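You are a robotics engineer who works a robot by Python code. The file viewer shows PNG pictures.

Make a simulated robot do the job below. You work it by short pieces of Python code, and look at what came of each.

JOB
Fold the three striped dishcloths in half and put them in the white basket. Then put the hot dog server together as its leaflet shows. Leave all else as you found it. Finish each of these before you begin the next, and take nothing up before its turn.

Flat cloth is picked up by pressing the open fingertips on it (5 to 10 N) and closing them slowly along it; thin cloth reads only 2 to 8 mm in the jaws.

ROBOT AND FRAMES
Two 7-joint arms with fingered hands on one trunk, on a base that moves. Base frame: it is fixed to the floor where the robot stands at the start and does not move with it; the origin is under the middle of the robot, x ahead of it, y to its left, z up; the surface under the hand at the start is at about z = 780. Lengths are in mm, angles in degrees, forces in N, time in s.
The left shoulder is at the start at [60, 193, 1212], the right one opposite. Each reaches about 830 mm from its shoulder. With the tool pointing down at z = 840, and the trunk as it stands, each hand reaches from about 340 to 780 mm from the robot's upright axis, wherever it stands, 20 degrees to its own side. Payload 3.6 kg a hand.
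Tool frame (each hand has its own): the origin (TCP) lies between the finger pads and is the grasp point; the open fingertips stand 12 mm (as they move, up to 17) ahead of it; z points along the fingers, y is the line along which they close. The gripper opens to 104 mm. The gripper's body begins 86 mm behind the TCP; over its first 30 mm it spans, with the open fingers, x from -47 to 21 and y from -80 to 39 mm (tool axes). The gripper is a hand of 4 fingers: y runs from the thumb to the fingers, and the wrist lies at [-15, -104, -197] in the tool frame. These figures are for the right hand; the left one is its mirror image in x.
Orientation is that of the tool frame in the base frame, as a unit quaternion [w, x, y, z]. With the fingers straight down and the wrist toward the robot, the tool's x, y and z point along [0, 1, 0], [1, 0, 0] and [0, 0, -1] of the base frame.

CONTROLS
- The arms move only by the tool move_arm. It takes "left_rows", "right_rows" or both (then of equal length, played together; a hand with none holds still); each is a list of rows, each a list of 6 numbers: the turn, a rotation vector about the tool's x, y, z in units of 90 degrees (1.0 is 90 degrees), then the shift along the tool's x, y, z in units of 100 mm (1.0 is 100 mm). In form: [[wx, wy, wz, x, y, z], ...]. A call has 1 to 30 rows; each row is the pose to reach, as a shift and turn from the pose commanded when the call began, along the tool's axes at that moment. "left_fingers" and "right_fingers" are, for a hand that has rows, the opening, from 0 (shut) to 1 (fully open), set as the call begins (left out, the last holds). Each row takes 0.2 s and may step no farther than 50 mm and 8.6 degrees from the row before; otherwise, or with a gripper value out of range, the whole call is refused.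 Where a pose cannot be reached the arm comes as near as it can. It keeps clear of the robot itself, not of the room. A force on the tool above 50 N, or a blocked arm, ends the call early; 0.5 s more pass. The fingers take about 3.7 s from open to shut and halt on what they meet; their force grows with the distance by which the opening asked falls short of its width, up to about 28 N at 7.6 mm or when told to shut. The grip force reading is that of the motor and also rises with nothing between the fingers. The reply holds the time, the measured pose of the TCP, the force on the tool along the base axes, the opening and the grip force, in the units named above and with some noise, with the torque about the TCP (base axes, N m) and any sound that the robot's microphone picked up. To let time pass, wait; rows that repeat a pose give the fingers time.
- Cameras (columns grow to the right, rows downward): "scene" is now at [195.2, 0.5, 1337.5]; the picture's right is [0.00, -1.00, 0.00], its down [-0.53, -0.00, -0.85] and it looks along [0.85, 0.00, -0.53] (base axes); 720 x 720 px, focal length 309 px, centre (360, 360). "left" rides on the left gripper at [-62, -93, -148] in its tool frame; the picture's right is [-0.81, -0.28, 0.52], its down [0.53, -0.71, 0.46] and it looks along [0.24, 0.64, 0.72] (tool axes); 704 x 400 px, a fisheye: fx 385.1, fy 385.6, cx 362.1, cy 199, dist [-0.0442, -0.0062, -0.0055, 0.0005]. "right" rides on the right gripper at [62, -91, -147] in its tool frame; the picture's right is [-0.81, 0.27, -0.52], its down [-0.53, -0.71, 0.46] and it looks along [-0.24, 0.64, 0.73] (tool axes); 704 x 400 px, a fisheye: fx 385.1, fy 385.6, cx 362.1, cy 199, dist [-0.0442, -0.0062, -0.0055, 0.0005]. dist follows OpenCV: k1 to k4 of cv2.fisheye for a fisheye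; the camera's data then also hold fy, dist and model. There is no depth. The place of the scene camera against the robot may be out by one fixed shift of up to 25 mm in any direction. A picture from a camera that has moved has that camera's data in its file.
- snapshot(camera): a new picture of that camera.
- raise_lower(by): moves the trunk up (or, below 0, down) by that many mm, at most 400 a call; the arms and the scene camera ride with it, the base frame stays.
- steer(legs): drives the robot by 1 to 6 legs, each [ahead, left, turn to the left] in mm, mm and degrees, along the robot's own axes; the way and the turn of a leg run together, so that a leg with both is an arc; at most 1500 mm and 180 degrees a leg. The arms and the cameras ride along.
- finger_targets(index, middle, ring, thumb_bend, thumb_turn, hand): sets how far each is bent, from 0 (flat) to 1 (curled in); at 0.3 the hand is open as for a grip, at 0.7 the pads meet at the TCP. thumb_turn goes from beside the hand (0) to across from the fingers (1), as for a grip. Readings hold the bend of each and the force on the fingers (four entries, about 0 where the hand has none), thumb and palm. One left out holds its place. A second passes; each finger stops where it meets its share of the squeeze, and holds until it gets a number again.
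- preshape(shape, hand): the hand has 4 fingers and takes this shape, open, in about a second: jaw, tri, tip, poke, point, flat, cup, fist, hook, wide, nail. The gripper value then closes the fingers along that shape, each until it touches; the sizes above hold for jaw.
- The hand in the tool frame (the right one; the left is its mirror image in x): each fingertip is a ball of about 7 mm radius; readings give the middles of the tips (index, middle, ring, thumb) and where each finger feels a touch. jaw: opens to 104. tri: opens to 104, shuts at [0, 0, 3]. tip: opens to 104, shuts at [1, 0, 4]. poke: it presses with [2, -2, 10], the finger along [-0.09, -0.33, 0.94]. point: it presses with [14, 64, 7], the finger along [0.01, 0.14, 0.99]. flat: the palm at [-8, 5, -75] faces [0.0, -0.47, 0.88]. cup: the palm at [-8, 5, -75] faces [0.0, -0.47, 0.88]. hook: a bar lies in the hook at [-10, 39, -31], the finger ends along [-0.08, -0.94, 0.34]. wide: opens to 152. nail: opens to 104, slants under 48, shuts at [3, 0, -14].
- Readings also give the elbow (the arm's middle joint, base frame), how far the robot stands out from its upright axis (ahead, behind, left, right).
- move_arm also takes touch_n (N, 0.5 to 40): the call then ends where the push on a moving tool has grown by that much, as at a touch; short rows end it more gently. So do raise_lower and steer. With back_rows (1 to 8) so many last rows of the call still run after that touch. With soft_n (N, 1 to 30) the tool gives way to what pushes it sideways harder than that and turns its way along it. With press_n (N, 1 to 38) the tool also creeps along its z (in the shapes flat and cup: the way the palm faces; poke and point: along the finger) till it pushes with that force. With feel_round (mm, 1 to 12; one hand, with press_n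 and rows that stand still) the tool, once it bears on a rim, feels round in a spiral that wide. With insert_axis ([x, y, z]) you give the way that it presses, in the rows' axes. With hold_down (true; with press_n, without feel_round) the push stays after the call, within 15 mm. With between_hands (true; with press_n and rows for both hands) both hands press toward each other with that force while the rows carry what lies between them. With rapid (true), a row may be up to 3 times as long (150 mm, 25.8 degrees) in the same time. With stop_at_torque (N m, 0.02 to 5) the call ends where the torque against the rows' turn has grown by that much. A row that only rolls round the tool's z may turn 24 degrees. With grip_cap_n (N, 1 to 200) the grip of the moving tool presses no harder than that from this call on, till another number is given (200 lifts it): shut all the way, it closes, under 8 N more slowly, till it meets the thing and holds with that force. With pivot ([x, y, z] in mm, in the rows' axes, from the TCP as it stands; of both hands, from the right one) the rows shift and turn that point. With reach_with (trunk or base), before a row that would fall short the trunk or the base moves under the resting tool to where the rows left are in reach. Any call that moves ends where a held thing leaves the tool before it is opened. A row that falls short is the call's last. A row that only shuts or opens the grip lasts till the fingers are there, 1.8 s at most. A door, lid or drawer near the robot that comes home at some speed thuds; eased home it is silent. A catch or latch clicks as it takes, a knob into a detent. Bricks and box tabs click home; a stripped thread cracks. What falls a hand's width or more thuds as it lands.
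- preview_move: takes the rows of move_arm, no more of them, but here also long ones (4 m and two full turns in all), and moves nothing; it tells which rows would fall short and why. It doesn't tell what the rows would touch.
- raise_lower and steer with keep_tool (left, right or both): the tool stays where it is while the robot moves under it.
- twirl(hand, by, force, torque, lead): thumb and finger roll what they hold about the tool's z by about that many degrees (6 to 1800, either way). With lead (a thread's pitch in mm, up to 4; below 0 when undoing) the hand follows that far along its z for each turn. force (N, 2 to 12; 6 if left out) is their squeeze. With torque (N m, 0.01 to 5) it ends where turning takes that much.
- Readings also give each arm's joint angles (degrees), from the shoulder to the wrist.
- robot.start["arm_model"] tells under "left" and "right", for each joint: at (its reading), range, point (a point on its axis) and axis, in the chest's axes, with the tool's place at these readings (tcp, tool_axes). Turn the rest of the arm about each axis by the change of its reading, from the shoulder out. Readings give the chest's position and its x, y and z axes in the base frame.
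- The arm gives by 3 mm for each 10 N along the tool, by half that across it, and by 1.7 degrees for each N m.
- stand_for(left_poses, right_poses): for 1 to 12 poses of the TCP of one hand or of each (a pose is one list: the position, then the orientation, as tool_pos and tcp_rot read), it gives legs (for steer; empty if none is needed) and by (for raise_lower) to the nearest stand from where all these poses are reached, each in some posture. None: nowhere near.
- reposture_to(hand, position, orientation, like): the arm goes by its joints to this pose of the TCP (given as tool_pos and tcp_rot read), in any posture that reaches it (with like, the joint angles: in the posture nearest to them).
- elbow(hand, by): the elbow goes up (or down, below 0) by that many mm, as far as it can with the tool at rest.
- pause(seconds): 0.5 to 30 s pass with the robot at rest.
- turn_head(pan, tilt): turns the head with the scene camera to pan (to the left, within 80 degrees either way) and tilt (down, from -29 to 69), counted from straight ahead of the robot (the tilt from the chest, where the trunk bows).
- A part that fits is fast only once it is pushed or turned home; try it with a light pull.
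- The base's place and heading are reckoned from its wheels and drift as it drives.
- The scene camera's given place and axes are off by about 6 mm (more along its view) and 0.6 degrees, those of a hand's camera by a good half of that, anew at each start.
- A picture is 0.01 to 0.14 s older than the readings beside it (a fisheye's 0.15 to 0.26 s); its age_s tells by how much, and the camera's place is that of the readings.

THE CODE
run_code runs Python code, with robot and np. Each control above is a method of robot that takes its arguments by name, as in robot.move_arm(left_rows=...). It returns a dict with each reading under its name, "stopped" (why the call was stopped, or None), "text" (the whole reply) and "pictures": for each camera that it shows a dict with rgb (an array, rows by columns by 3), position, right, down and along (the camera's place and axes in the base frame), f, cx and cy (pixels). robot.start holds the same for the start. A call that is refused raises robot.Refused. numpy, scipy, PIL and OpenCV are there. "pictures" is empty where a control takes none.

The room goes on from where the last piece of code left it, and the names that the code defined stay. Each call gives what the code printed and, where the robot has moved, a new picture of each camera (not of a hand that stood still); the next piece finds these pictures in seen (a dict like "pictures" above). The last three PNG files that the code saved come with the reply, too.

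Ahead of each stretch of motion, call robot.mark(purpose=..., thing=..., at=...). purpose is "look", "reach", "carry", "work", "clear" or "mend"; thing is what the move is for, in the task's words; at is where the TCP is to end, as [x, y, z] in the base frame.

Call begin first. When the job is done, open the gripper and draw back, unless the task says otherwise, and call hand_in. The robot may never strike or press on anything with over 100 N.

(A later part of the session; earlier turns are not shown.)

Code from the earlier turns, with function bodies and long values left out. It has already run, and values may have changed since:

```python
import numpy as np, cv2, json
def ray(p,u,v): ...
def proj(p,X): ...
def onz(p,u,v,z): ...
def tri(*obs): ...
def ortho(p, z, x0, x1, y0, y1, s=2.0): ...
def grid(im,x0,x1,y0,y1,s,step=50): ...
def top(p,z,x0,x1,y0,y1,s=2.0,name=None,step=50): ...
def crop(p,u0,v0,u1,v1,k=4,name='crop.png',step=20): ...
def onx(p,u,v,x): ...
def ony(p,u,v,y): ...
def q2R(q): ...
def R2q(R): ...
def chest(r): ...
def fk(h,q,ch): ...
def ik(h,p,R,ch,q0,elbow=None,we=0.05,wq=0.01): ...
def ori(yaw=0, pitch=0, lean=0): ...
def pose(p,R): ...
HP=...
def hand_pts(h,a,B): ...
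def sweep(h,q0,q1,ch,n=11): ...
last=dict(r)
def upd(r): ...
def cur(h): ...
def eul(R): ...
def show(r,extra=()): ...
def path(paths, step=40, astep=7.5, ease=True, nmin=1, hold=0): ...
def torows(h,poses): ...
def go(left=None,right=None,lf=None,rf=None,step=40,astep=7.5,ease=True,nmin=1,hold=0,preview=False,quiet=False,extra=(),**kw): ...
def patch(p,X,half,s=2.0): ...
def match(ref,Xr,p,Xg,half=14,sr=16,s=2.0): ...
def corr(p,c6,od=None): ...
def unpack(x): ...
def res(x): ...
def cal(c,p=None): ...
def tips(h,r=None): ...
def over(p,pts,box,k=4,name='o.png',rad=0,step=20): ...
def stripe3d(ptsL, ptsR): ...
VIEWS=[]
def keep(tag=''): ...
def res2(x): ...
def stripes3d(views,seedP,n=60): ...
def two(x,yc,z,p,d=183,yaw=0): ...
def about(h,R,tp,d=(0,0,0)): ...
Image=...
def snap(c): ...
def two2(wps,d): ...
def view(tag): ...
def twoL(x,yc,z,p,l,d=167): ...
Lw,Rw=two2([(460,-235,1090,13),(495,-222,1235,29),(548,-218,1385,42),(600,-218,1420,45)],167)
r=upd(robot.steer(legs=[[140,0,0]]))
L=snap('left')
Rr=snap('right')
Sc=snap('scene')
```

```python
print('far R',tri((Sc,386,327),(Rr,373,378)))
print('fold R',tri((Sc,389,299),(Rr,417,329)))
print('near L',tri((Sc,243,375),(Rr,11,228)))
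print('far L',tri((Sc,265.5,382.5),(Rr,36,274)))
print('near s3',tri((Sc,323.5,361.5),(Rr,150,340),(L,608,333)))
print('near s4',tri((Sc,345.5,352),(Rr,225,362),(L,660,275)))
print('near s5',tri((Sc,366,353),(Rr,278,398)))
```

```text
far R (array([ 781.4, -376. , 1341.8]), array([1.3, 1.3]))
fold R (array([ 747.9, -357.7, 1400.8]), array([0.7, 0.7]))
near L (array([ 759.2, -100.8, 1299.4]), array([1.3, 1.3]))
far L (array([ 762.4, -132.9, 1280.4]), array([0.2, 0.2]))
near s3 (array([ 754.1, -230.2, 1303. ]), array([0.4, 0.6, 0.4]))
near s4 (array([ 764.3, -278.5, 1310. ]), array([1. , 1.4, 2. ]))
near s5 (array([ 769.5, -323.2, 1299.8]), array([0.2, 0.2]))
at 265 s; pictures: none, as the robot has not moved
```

```python
robot.mark(purpose='carry',thing='teal dishcloth',at=[717,-235,1243])
Lw,Rw=two2([(786,-232,1412,42),(804,-235,1378,38),(806,-235,1352,35),(790,-235,1325,30),(755,-235,1286,20),(724,-235,1254,11),(717,-235,1244,9)],168)
go(left=Lw,right=Rw,step=15,preview=True)
r=go(left=Lw,right=Rw,step=15)
top(snap('right'),1228,640,870,-410,-60,3,'/tmp/a.png');top(snap('left'),1228,640,870,-410,-60,3,'/tmp/b.png');crop(snap('scene'),220,340,450,480,4,'/tmp/c.png');None
```

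```text
19 rows: every row is in reach
left fingertips at the last pose, as now bent (base frame): [[723.0, -157.0, 1240.0], [736.0, -140.0, 1244.0], [724.0, -124.0, 1244.0], [710.0, -150.0, 1240.0]]
right fingertips at the last pose, as now bent (base frame): [[727.0, -313.0, 1242.0], [717.0, -330.0, 1240.0], [718.0, -347.0, 1243.0], [710.0, -317.0, 1241.0]]
t 270.0 stopped None | base [167.3, 1.4, -0.5] chest [149.4, 3.1, 1313.6] out [610.0, 260.0, 260.0, 400.0]
  left [718.2, -151.4, 1243.7] ypl [ 0.   9.  -0.1] F [-0.1, 0.0, 0.0] w 7.3 g 12.3 elb [469.0, 125.0, 1376.0] q [109, -7, -85, 63, 55, -83, 72]
  right [718.4, -319.1, 1243.9] ypl [-0.2  9.   0.2] F [-0.1, 0.7, -0.5] w 3.6 g 12.1 elb [416.0, -333.0, 1187.0] q [65, 27, -2, 93, 28, -104, 3]
  * left joints allow a turn about the tool's z of [90.0, -30.0]
  * right joints allow a turn about the tool's z of [40.0, -90.0]
at 270 s; pictures: scene, right, left, a.png, b.png, c.png
```

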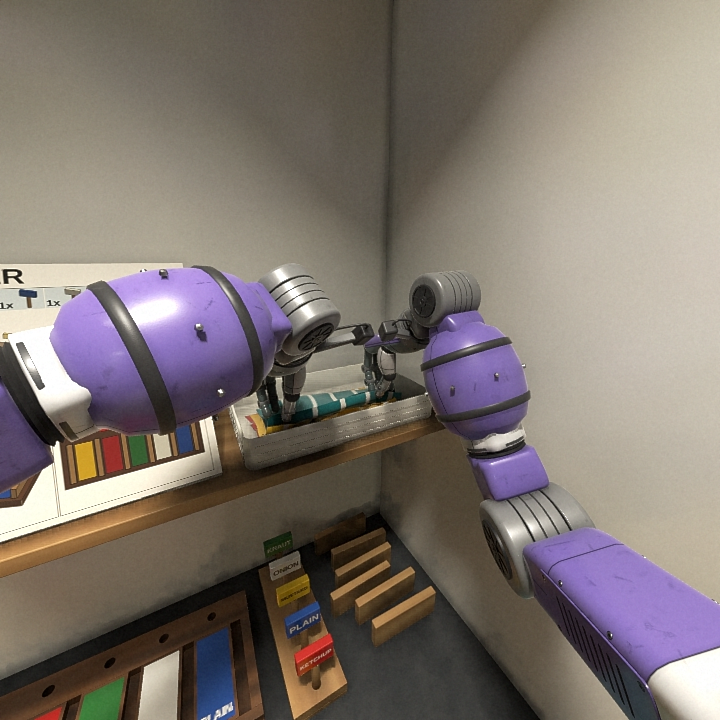

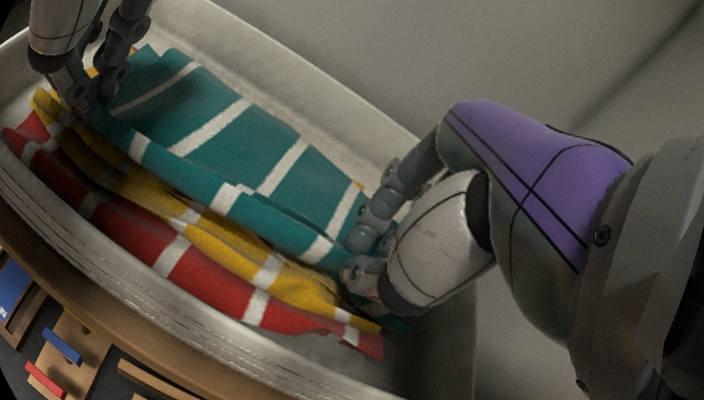

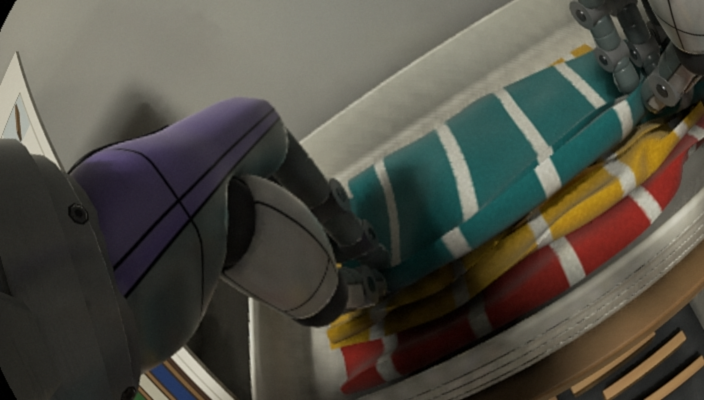

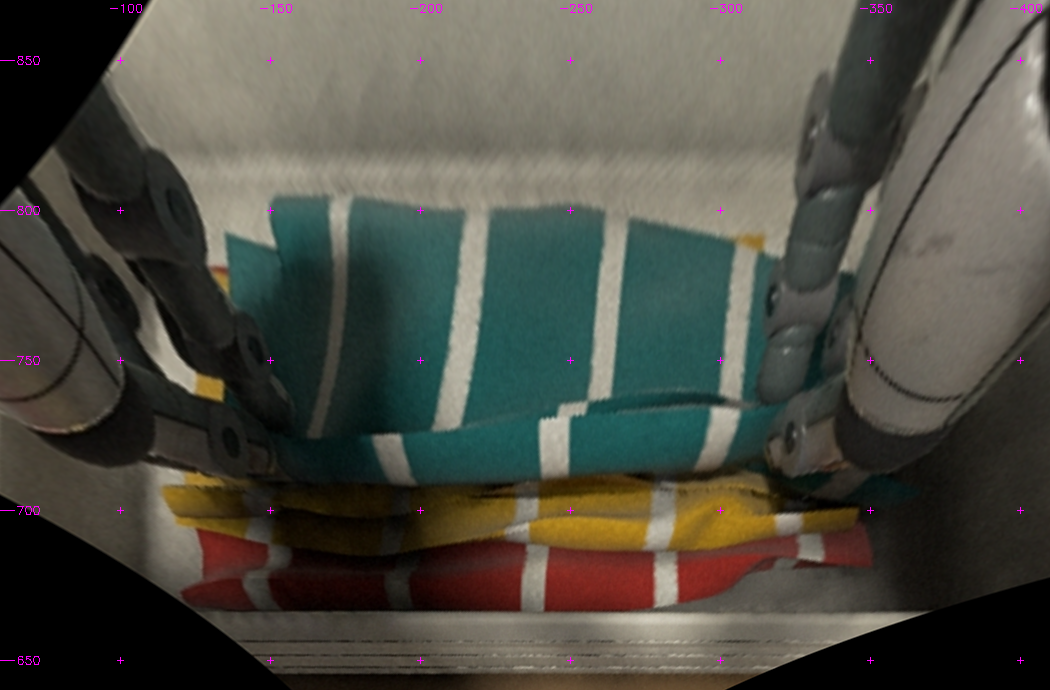

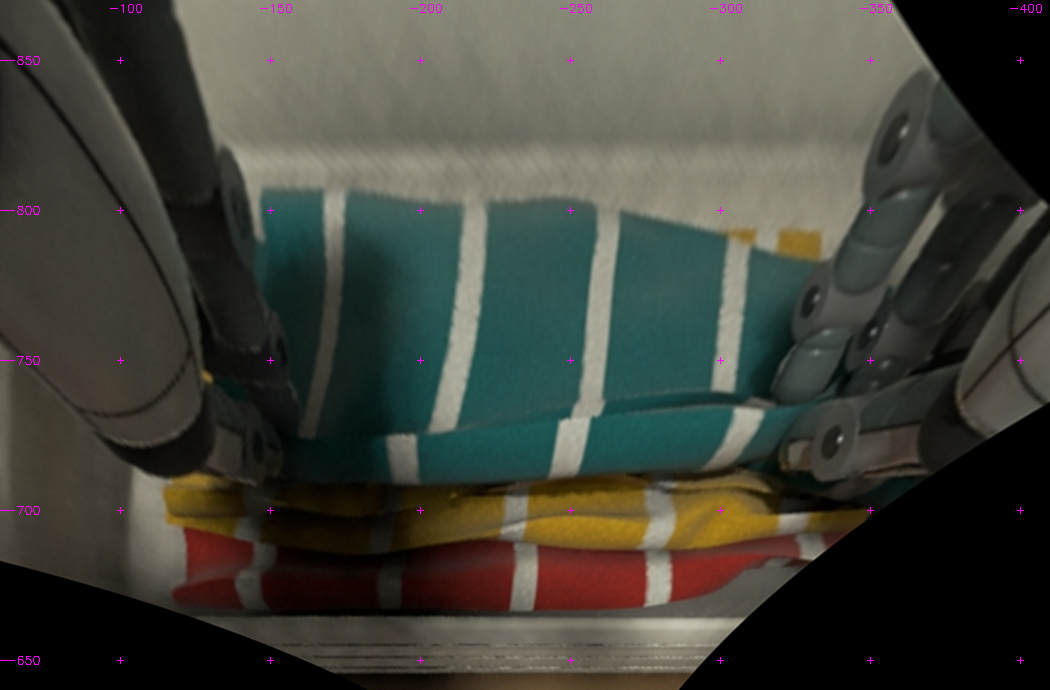

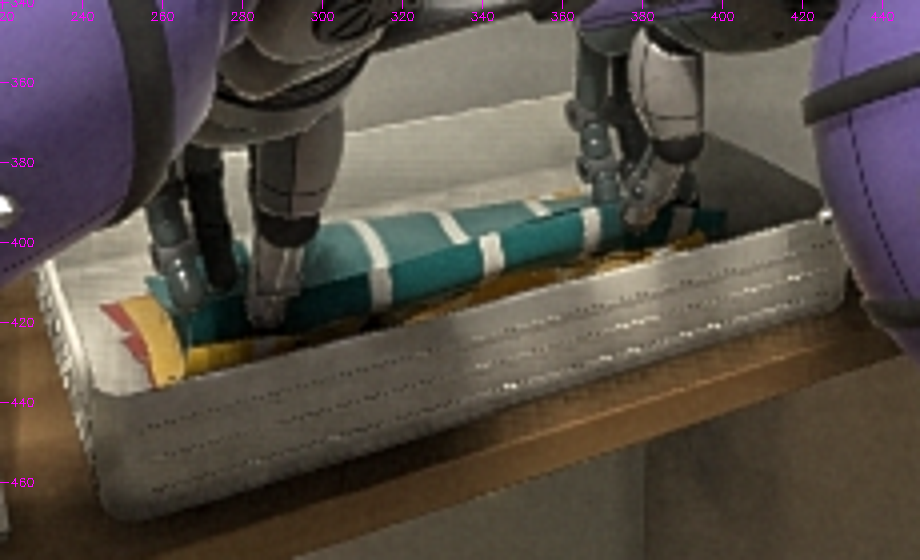

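```python
L=cal('left');Rr=cal('right');Sc=cal('scene')
crop(seen['right'],80,20,280,170,5,'/tmp/a.png',10);crop(seen['right'],270,130,450,350,4,'/tmp/b.png',10);crop(seen['left'],480,20,704,180,4,'/tmp/c.png',10)
print('top L corner',tri((Rr,170,48),(L,347,181)))
print('s1',tri((Rr,196,63),(L,378,162)),'s2',tri((Rr,245,101),(L,442,127)),'s3',tri((Rr,305,141),(L,500,91)),'s4',tri((Rr,357,185),(L,558,66)))
print('bot L',tri((Rr,147,43),(Sc,256,408.5)))
```

```text
top L corner (array([ 812.8, -144.6, 1221.8]), array([1.7, 1.7]))
s1 (array([ 810.2, -170.6, 1223.7]), array([0.8, 0.8])) s2 (array([ 795.3, -218.9, 1230.3]), array([0.6, 0.6])) s3 (array([ 812.8, -267.1, 1216.5]), array([0.4, 0.4])) s4 (array([ 811.4, -316.2, 1209.6]), array([0.4, 0.4]))
bot L (array([ 813.9, -121.7, 1212.6]), array([1.1, 1.1]))
at 270 s; pictures: a.png, b.png, c.png
```

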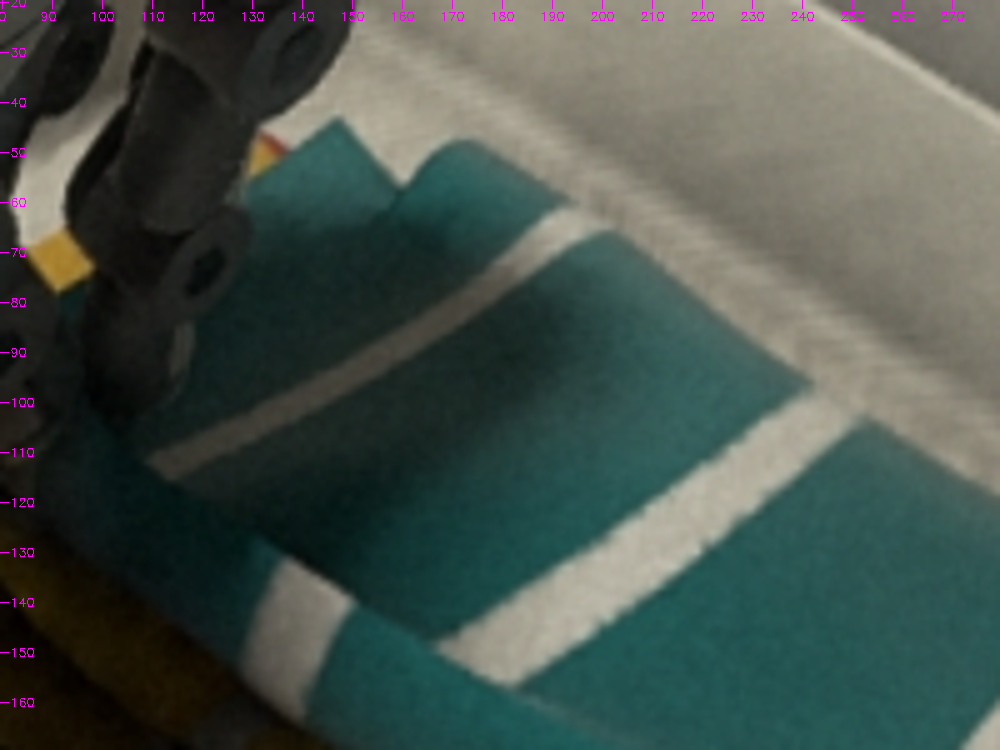

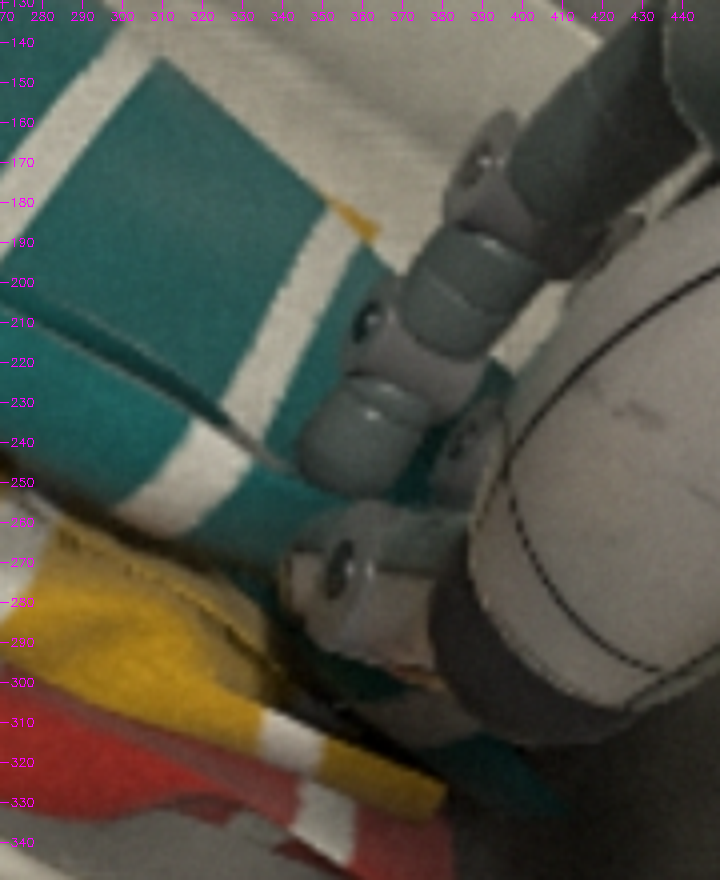

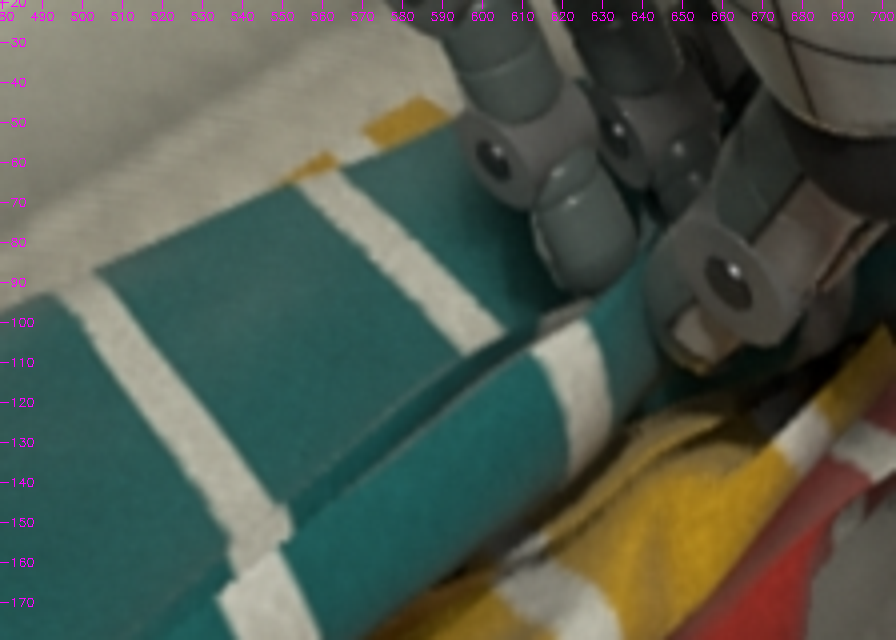

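```python
print(proj(Rr,np.array([722,-373,1235.])),onz(Rr,412,333,1230),onz(Rr,412,333,1215))
robot.mark(purpose='clear',thing='teal dishcloth',at=[708,-235,1310])
Lw,Rw=two2([(714,-235,1244,8),(712,-235,1246,8)],169)
r=go(left=Lw,right=Rw,lf=0.27,rf=0.27,nmin=5,grip_cap_n=200,quiet=True)
print(r['stopped'],r['left_force'],r['right_force'],r['left_width'],r['right_width'])
Lw,Rw=two2([(709,-235,1258,8),(705,-235,1280,10),(708,-234,1320,22)],172)
r=go(left=Lw,right=Rw,step=14)
top(snap('right'),1222,640,870,-410,-60,3,'/tmp/a.png');top(snap('left'),1222,640,870,-410,-60,3,'/tmp/b.png');crop(snap('scene'),220,340,450,480,4,'/tmp/c.png');None
```

```text
[431.2 309.4] [ 704.5 -365.2 1230. ] [ 715.3 -376.5 1215. ]
None [-0.1, -0.1, 0.3] [-0.3, 0.6, -0.1] 28.6 26.9
t 273.2 stopped None | base [167.3, 1.4, -0.5] chest [149.5, 3.1, 1313.5] out [590.0, 260.0, 260.0, 410.0]
  left [708.4, -147.9, 1320.3] ypl [-0.1 21.6  0.1] F [0.4, 0.0, 0.0] w 28.6 g 0.0 elb [459.0, 142.0, 1424.0] q [119, -4, -88, 73, 53, -84, 79]
  right [708.4, -320.1, 1320.6] ypl [ 0.1 21.7 -0.1] F [-0.3, 0.2, -0.4] w 26.9 g 0.1 elb [420.0, -339.0, 1201.0] q [68, 28, 2, 101, 29, -102, 4]
  * left joints allow a turn about the tool's z of [100.0, -40.0]
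  * right joints allow a turn about the tool's z of [40.0, -110.0]
at 273 s; pictures: scene, right, left, a.png, b.png, c.png
```

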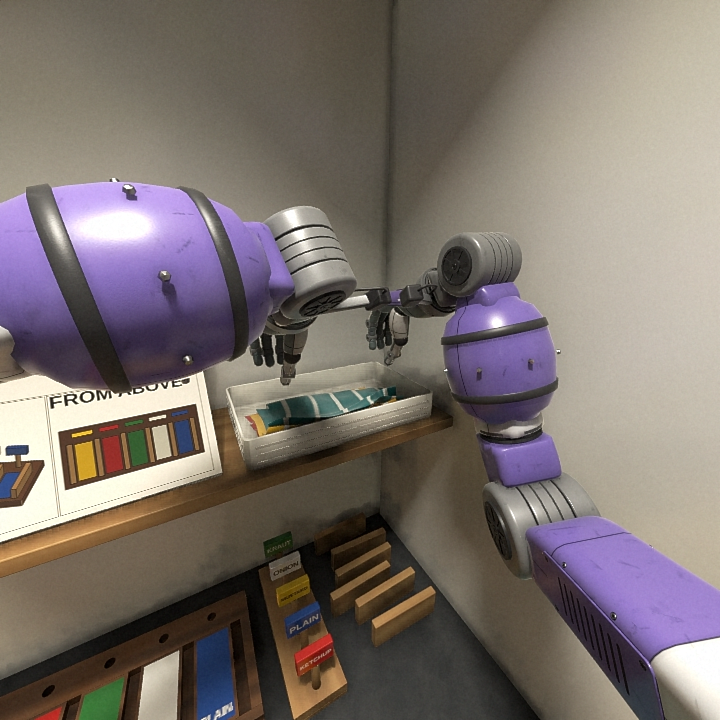

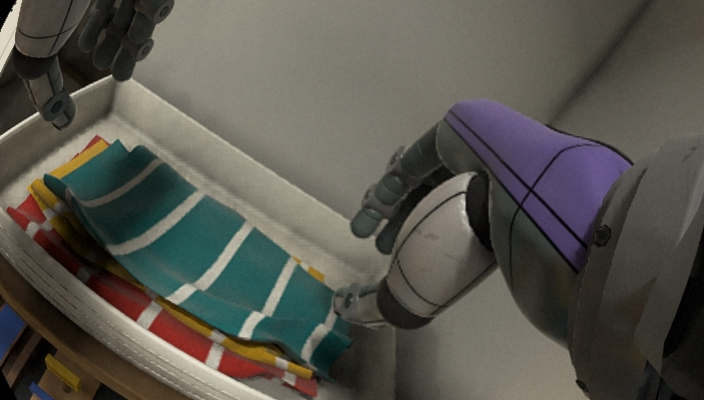

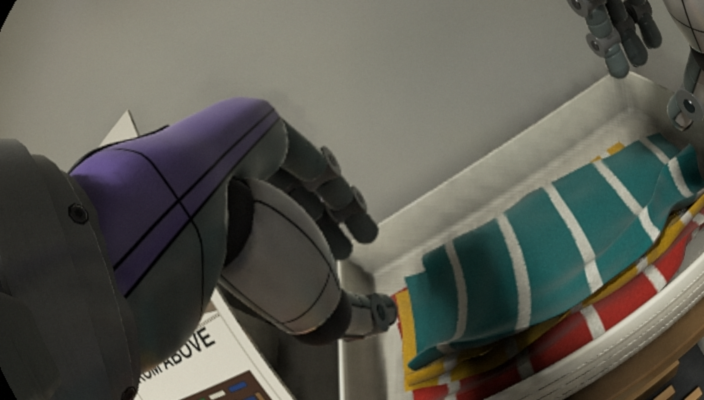

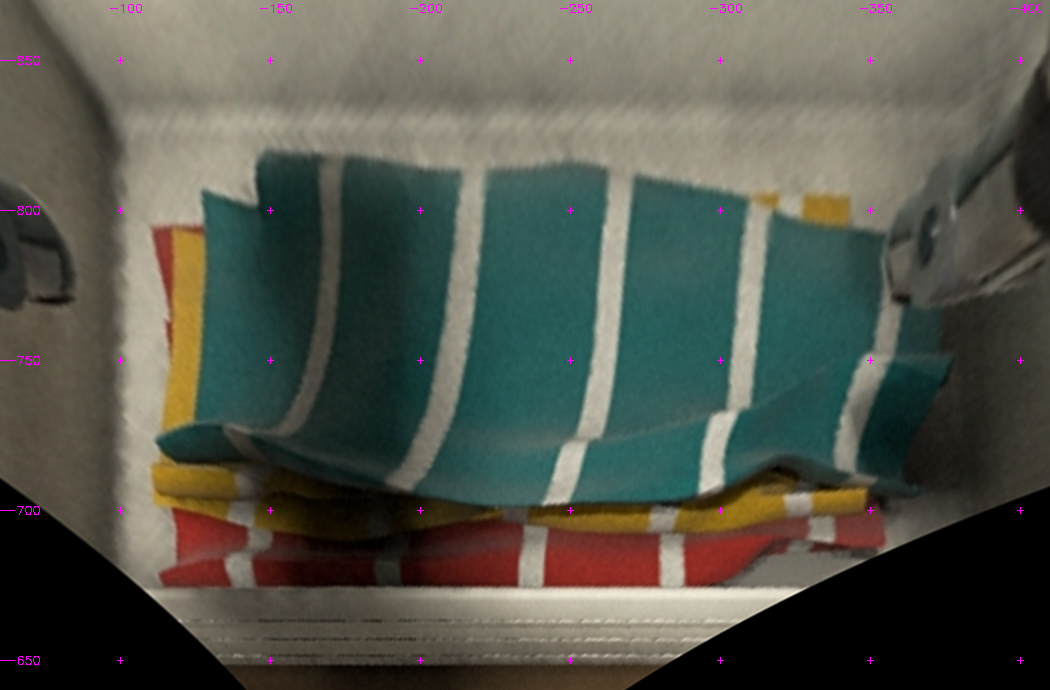

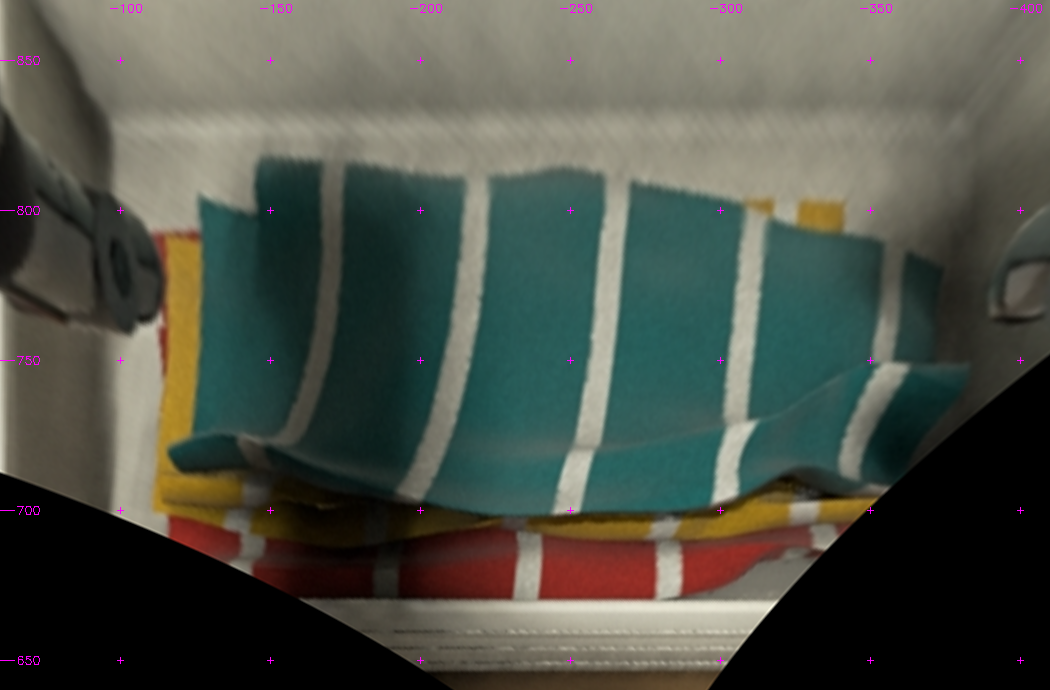

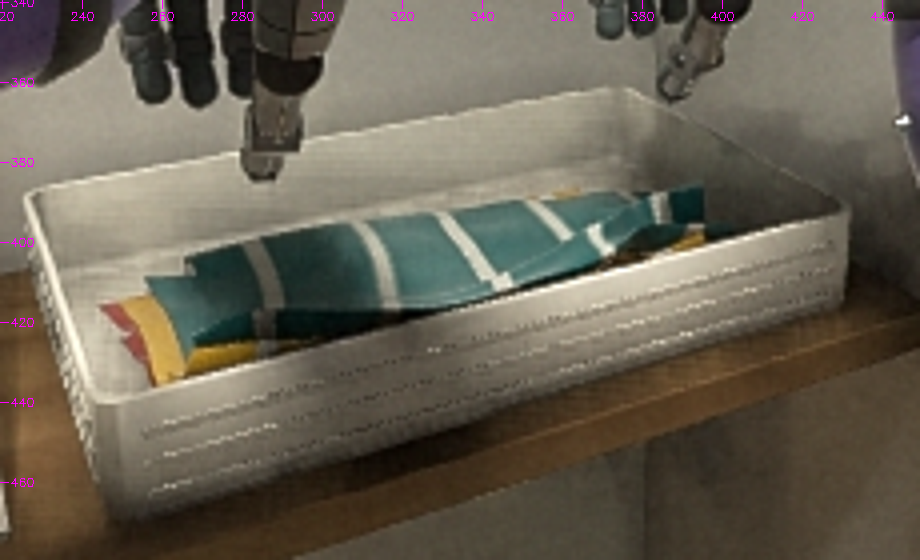

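```python
keep('teal_in_basket')
L=cal('left');Rr=cal('right');Sc=cal('scene')
def bright(p,g=0.6):
    q=dict(p);q['rgb']=(255*(p['rgb']/255.)**g).astype(np.uint8);return q
crop(bright(seen['right']),220,240,380,400,6,'/tmp/a.png',10);crop(bright(seen['left']),580,110,704,270,6,'/tmp/b.png',10);crop(bright(seen['scene']),335,375,415,425,12,'/tmp/c.png',5);None
```

```text
at 273 s; pictures: a.png, b.png, c.png
```

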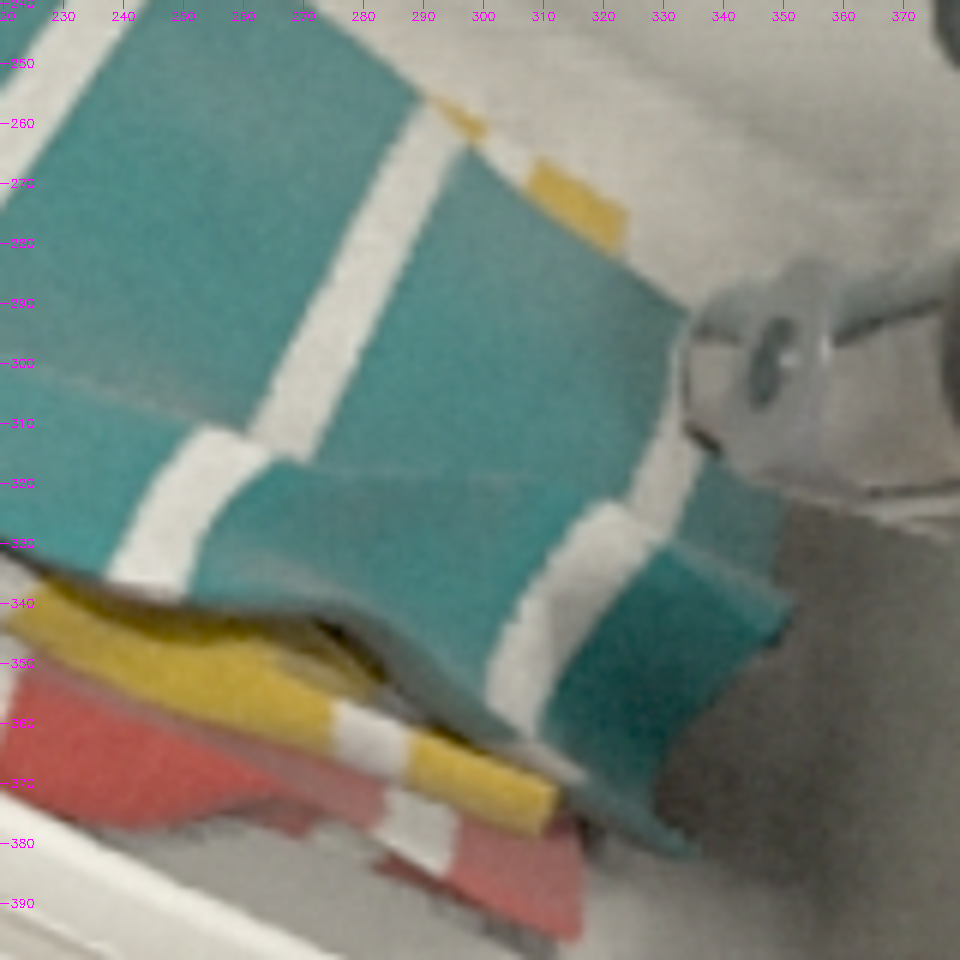

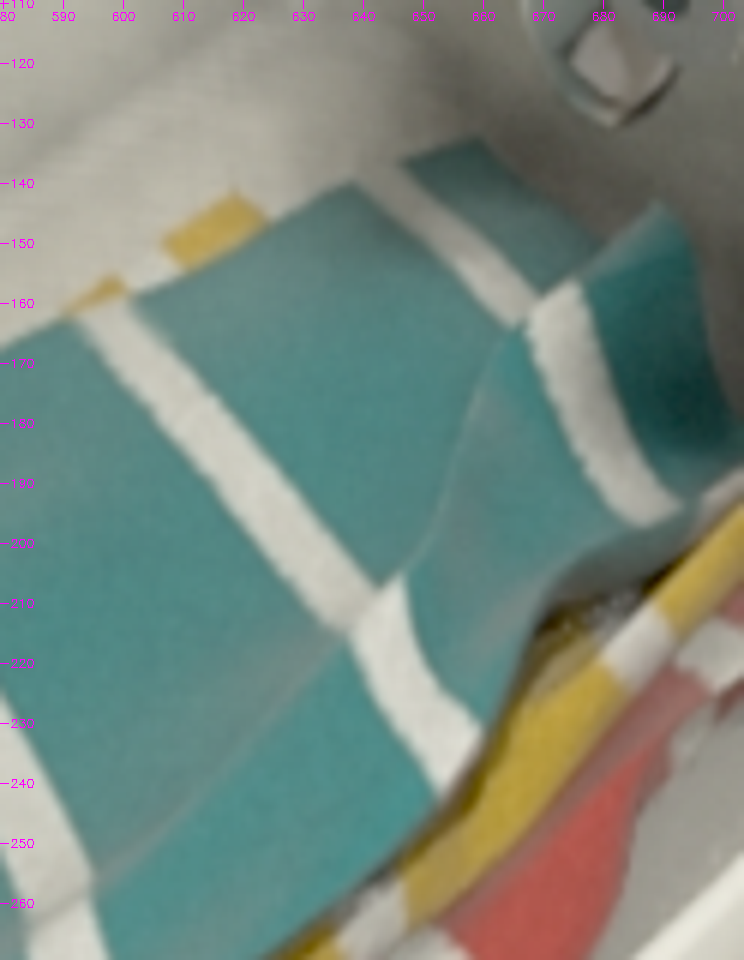

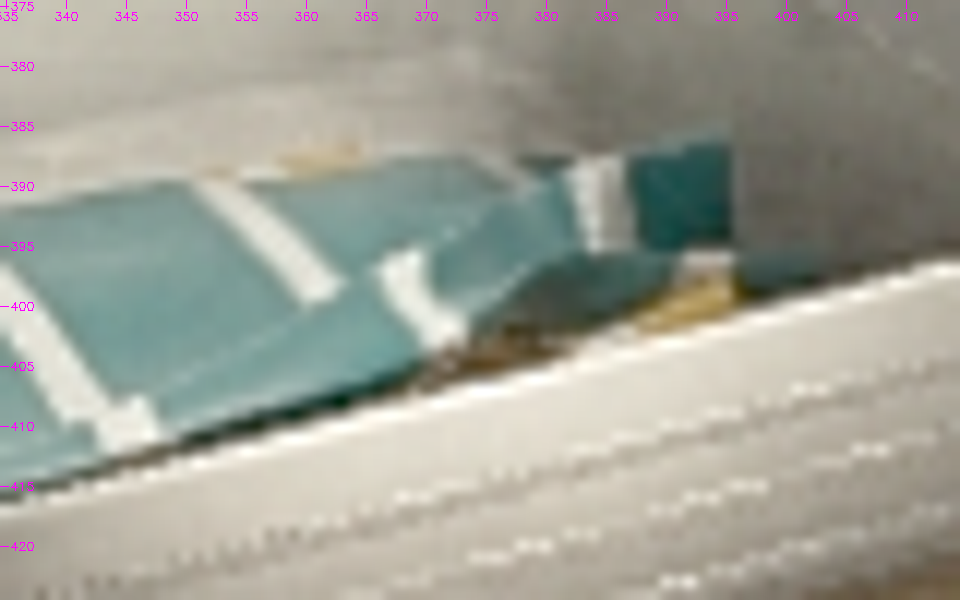

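```python
for i,v in enumerate(VIEWS): print(i,v[0],v[2].get('time'),v[2].get('head pan, tilt'),v[2].get('robot x, y, heading'),v[2].get('chest position'),list(v[1].keys()))
Image.fromarray(robot.start['pictures']['scene']['rgb']).save('/tmp/a.png')
print(HP)
```

```text
0 cornerheld 63.6 [0.1, 54.9] [-40.7, 214.1, 0.3] [2.4, 217.7, 1220.0] ['scene', 'right', 'left']
1 redhang 77.2 [0.1, 54.9] [-40.7, 214.1, 0.3] [2.5, 217.6, 1219.6] ['scene', 'right', 'left']
2 redflat 89.3 [0.1, 54.9] [-40.7, 214.1, 0.3] [2.4, 217.7, 1220.0] ['scene', 'right', 'left']
3 redpinch3 96.5 [0.1, 54.9] [-40.7, 214.1, 0.3] [2.0, 217.8, 1220.0] ['scene', 'right', 'left']
4 tent 101.6 [0.1, 54.9] [-40.7, 214.1, 0.3] [2.4, 217.7, 1220.0] ['scene', 'right', 'left']
5 redhang2 111.5 [0.1, 54.9] [-40.7, 214.1, 0.3] [2.3, 217.7, 1219.9] ['scene', 'right', 'left']
6 redhigh 120.6 [-28.0, 18.0] [-40.7, 214.1, 0.3] [-52.6, 217.5, 1312.5] ['scene', 'right', 'left']
7 overbasket 126.0 [-28.0, 18.0] [165.4, 2.6, -0.5] [151.4, 1.6, 1312.4] ['scene', 'right', 'left']
8 redin 131.3 [-28.0, 18.0] [165.6, 2.6, -0.5] [152.8, 1.6, 1312.2] ['scene', 'right', 'left']
9 reddone 135.3 [-28.0, 18.0] [165.6, 2.5, -0.5] [152.5, 1.7, 1312.5] ['scene', 'right', 'left']
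10 yellowflat 144.1 [-8.1, 58.1] [25.2, 1.9, -0.1] [8.8, 2.8, 1312.8] ['scene', 'right', 'left']
11 yellowpinch 149.0 [-8.1, 58.1] [25.2, 1.9, -0.1] [8.9, 2.8, 1312.7] ['scene', 'right', 'left']
12 yellowlift 150.2 [-8.1, 58.1] [25.2, 1.9, -0.1] [9.7, 2.8, 1312.7] ['scene', 'right', 'left']
13 yellowflat2 167.1 [-8.1, 58.1] [25.2, 1.9, -0.1] [9.9, 2.5, 1312.7] ['scene', 'right', 'left']
14 yellowpinch2 179.5 [-8.1, 58.1] [25.2, 1.9, -0.1] [9.2, 2.8, 1312.8] ['scene', 'right', 'left']
15 table_free_1 218.2 [-8.1, 58.1] [25.1, 1.9, -0.1] [9.1, 2.8, 1312.9] ['scene', 'right', 'left']
16 yellow_in_basket 231.5 [-27.9, 17.9] [160.1, 4.1, -0.2] [146.0, 2.8, 1313.2] ['scene', 'right', 'left']
17 table_free_2 234.9 [-25.1, 57.9] [25.5, 7.6, -0.7] [10.2, 4.3, 1313.2] ['scene', 'right', 'left']
18 teal_lifted 253.0 [-25.1, 57.9] [25.5, 7.6, -0.7] [10.3, 4.3, 1313.1] ['scene', 'right', 'left']
19 table_free_3 258.7 [-25.1, 57.9] [25.5, 7.6, -0.7] [9.3, 4.4, 1313.6] ['scene', 'right', 'left']
20 teal_in_basket 273.2 [-28.0, 18.0] [167.3, 1.4, -0.5] [149.5, 3.1, 1313.5] ['scene', 'right', 'left']
[[   6.   59.    3.    8.]
 [ -28.   60.    0.    8.]
 [   0.  -60.    2.    8.]
 [ -12.   50.  -50.   25.]
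 [ -13.    0. -100.   38.]
 [ -13.  -45. -110.   36.]
 [  62.  -91. -147.   25.]
 [ -15. -104. -197.   55.]
 [ -15.  -70. -153.   45.]]
at 273 s; pictures: a.png
```

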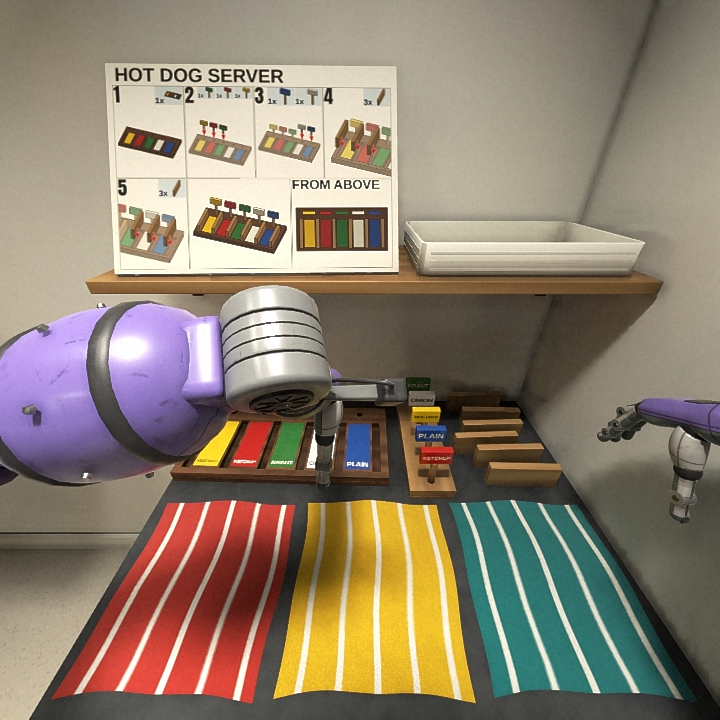

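```python
crop(bright(seen['scene'],0.8),240,500,460,720,5,'/tmp/a.png',10)
V=view('teal_lifted')[1]
crop(bright(V['left'],0.7),260,0,600,260,4,'/tmp/b.png',10)
V2=view('yellowpinch2')[1]
crop(bright(view('teal_lifted')[1]['right'],0.7),100,0,420,240,4,'/tmp/c.png',10);None
```

```text
at 273 s; pictures: a.png, b.png, c.png
```

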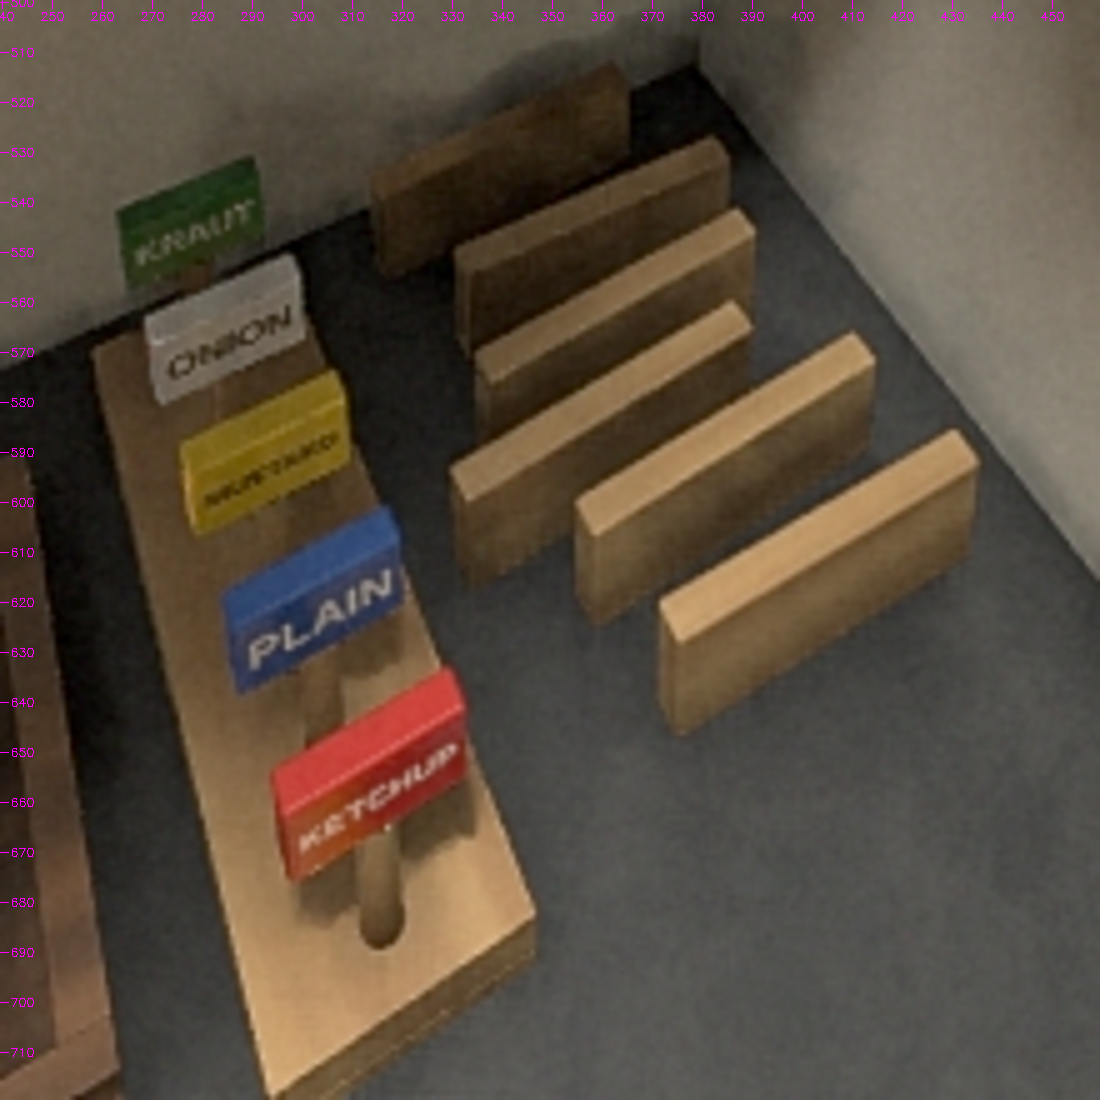

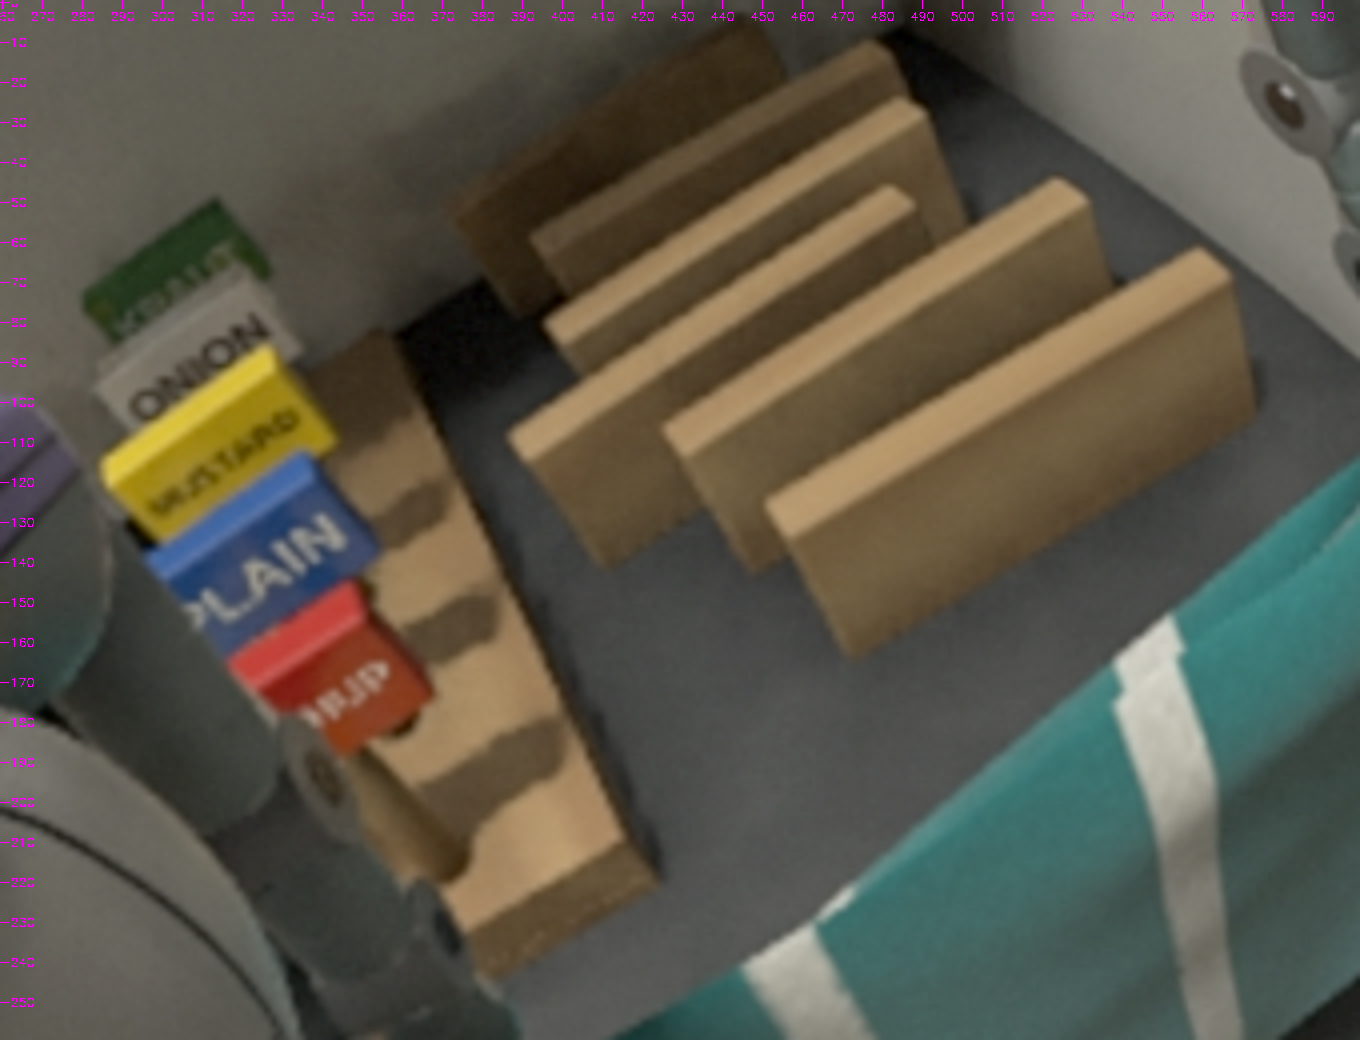

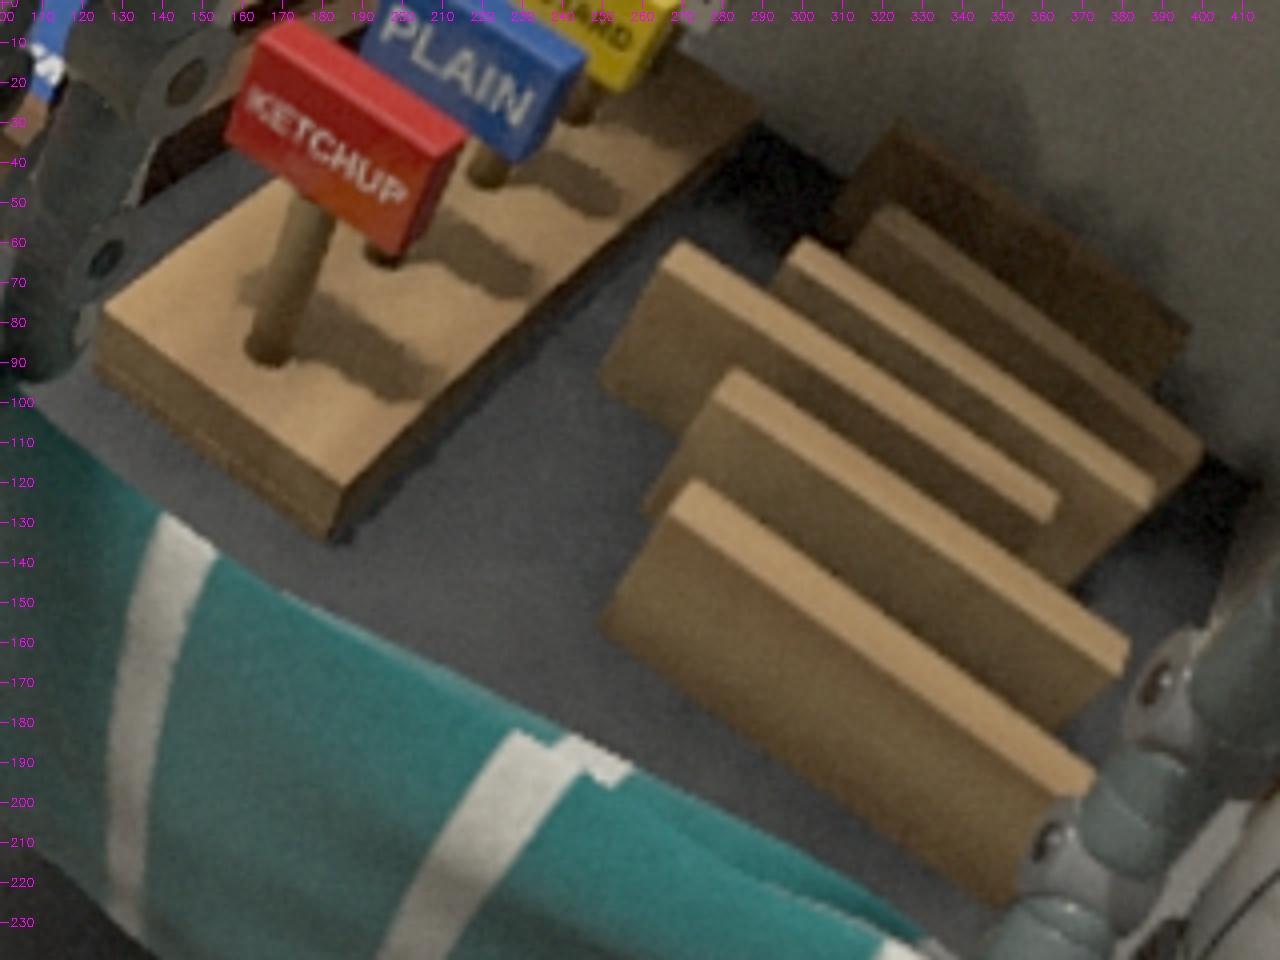

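```python
V=view('teal_lifted')[1];La=cal('left',V['left']);Ra=cal('right',V['right']);Sc=cal('scene')
def T(n,*o):
    X,e=tri(*o);print(n,np.round(X,1),e);return X
T('K front top right',(Sc,332,640.5),(La,346,155),(Ra,207,39))
T('K back top right',(Sc,329.5,633),(La,348,145),(Ra,216.5,32))
T('K front bot right',(Sc,334,656),(La,367.5,172),(Ra,199,63))
T('K front top left',(Sc,295.5,661.5),(Ra,164,12))
T('K front bot left',(Sc,298.5,676),(Ra,156,36))
T('K stem base',(Sc,316,685),(La,370,213),(Ra,167,86))
T('P front top right',(Sc,319,607.5),(La,337,121),(Ra,237.5,21))
T('M front top right',(Sc,308.5,579),(La,327.5,94))
T('O front top right',(Sc,299.5,555.5),(La,322,73))
T('Kr front top right',(Sc,291,535.5),(La,315,56))
T('rack front right top',(Sc,346.5,682),(La,415,209.5),(Ra,185.5,120))
T('rack front right bot',(Sc,346.5,692),(La,424,219.5),(Ra,181.5,135))
T('D1 top front left',(Sc,375.5,628),(La,457,133.5),(Ra,267,126))
T('D1 top back left',(Sc,371.5,619.5),(La,451,124.5),(Ra,272.5,119))
T('D1 bot front left',(Sc,375.5,646.5),(La,472.5,164),(Ra,249,157))
T('D1 top front right',(Sc,435,592.5),(La,567,68.5))
T('D1 top back right',(Sc,431,585.5),(La,560,61.5))
T('D2 top front left',(Sc,358.5,606.5),(La,431,114),(Ra,277.5,98))
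T('D3 top front left',(Sc,333,600),(La,392.5,115.5),(Ra,265,64.5))
T('D4 top front left',(Sc,337.5,576),(La,400,85.5),(Ra,296,64))
T('D5 top front left',(Sc,333.5,554),(La,396,64),(Ra,317,55))
T('D6 top front left',(Sc,316,540),(La,375,56),(Ra,321,33))
T('corner',(Sc,378.5,512),(La,485,7));None
```

```text
K front top right [ 590.2 -160.   897.5] [1.3 2.1 2.2]
K back top right [ 602.3 -162.   897.8] [0.3 1.  0.7]
K front bot right [ 586.8 -162.6  869.5] [2.  2.  0.8]
K front top left [ 595.9 -102.5  890.1] [1.1 1.1]
K front bot left [ 591.4 -104.2  862.9] [0.4 0.4]
K stem base [ 595.7 -132.7  809.7] [2.4 2.5 0.8]
P front top right [ 647.9 -160.8  893.2] [1.4 2.1 2.7]
M front top right [ 701.6 -161.5  897.3] [1.2 1.2]
O front top right [ 758.8 -162.8  894.2] [1.2 1.2]
Kr front top right [ 813.4 -161.8  894.8] [1. 1.]
rack front right top [ 573.9 -177.   807.4] [0.2 0.7 0.5]
rack front right bot [ 574.6 -177.2  782.7] [1.7 1.3 0.4]
D1 top front left [ 603.1 -251.   836.9] [0.9 1.5 0.6]
D1 top back left [ 618.4 -251.4  836.1] [0.4 1.7 1.4]
D1 bot front left [ 603.6 -251.8  783.9] [0.4 1.2 0.8]
D1 top front right [ 597.3 -387.   839.2] [1.5 1.5]
D1 top back right [ 612.2 -389.4  838.3] [1.2 1.2]
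D2 top front left [ 649.9 -241.2  835.6] [0.3 1.1 0.9]
D3 top front left [ 684.9 -203.8  835.5] [0.9 1.5 1. ]
D4 top front left [ 722.7 -230.8  837.2] [0.4 1.4 1.1]
D5 top front left [ 773.5 -243.5  835.3] [1.1 1.  2. ]
D6 top front left [ 830.2 -225.1  833.1] [1.3 1.6 0.9]
corner [ 872.5 -427.9  783.1] [0.6 0.6]
at 273 s; pictures: none, as the robot has not moved
```

```python
crop(bright(seen['left'],0.7),200,80,420,360,4,'/tmp/a.png',10);crop(bright(seen['right'],0.7),0,0,200,150,5,'/tmp/b.png',10);crop(bright(seen['scene'],0.8),235,290,425,400,6,'/tmp/c.png',10)
print(last['left_fingertips'],last['right_fingertips'])
```

```text
[[-6.6, 21.4, 3.8], [11.6, 20.9, 3.7], [27.5, 21.3, 0.1], [0.4, -21.9, 3.1]] [[6.1, 21.5, 4.2], [-10.8, 20.9, 3.6], [-27.6, 22.0, 0.7], [1.3, -22.0, 2.9]]
at 273 s; pictures: a.png, b.png, c.png
```

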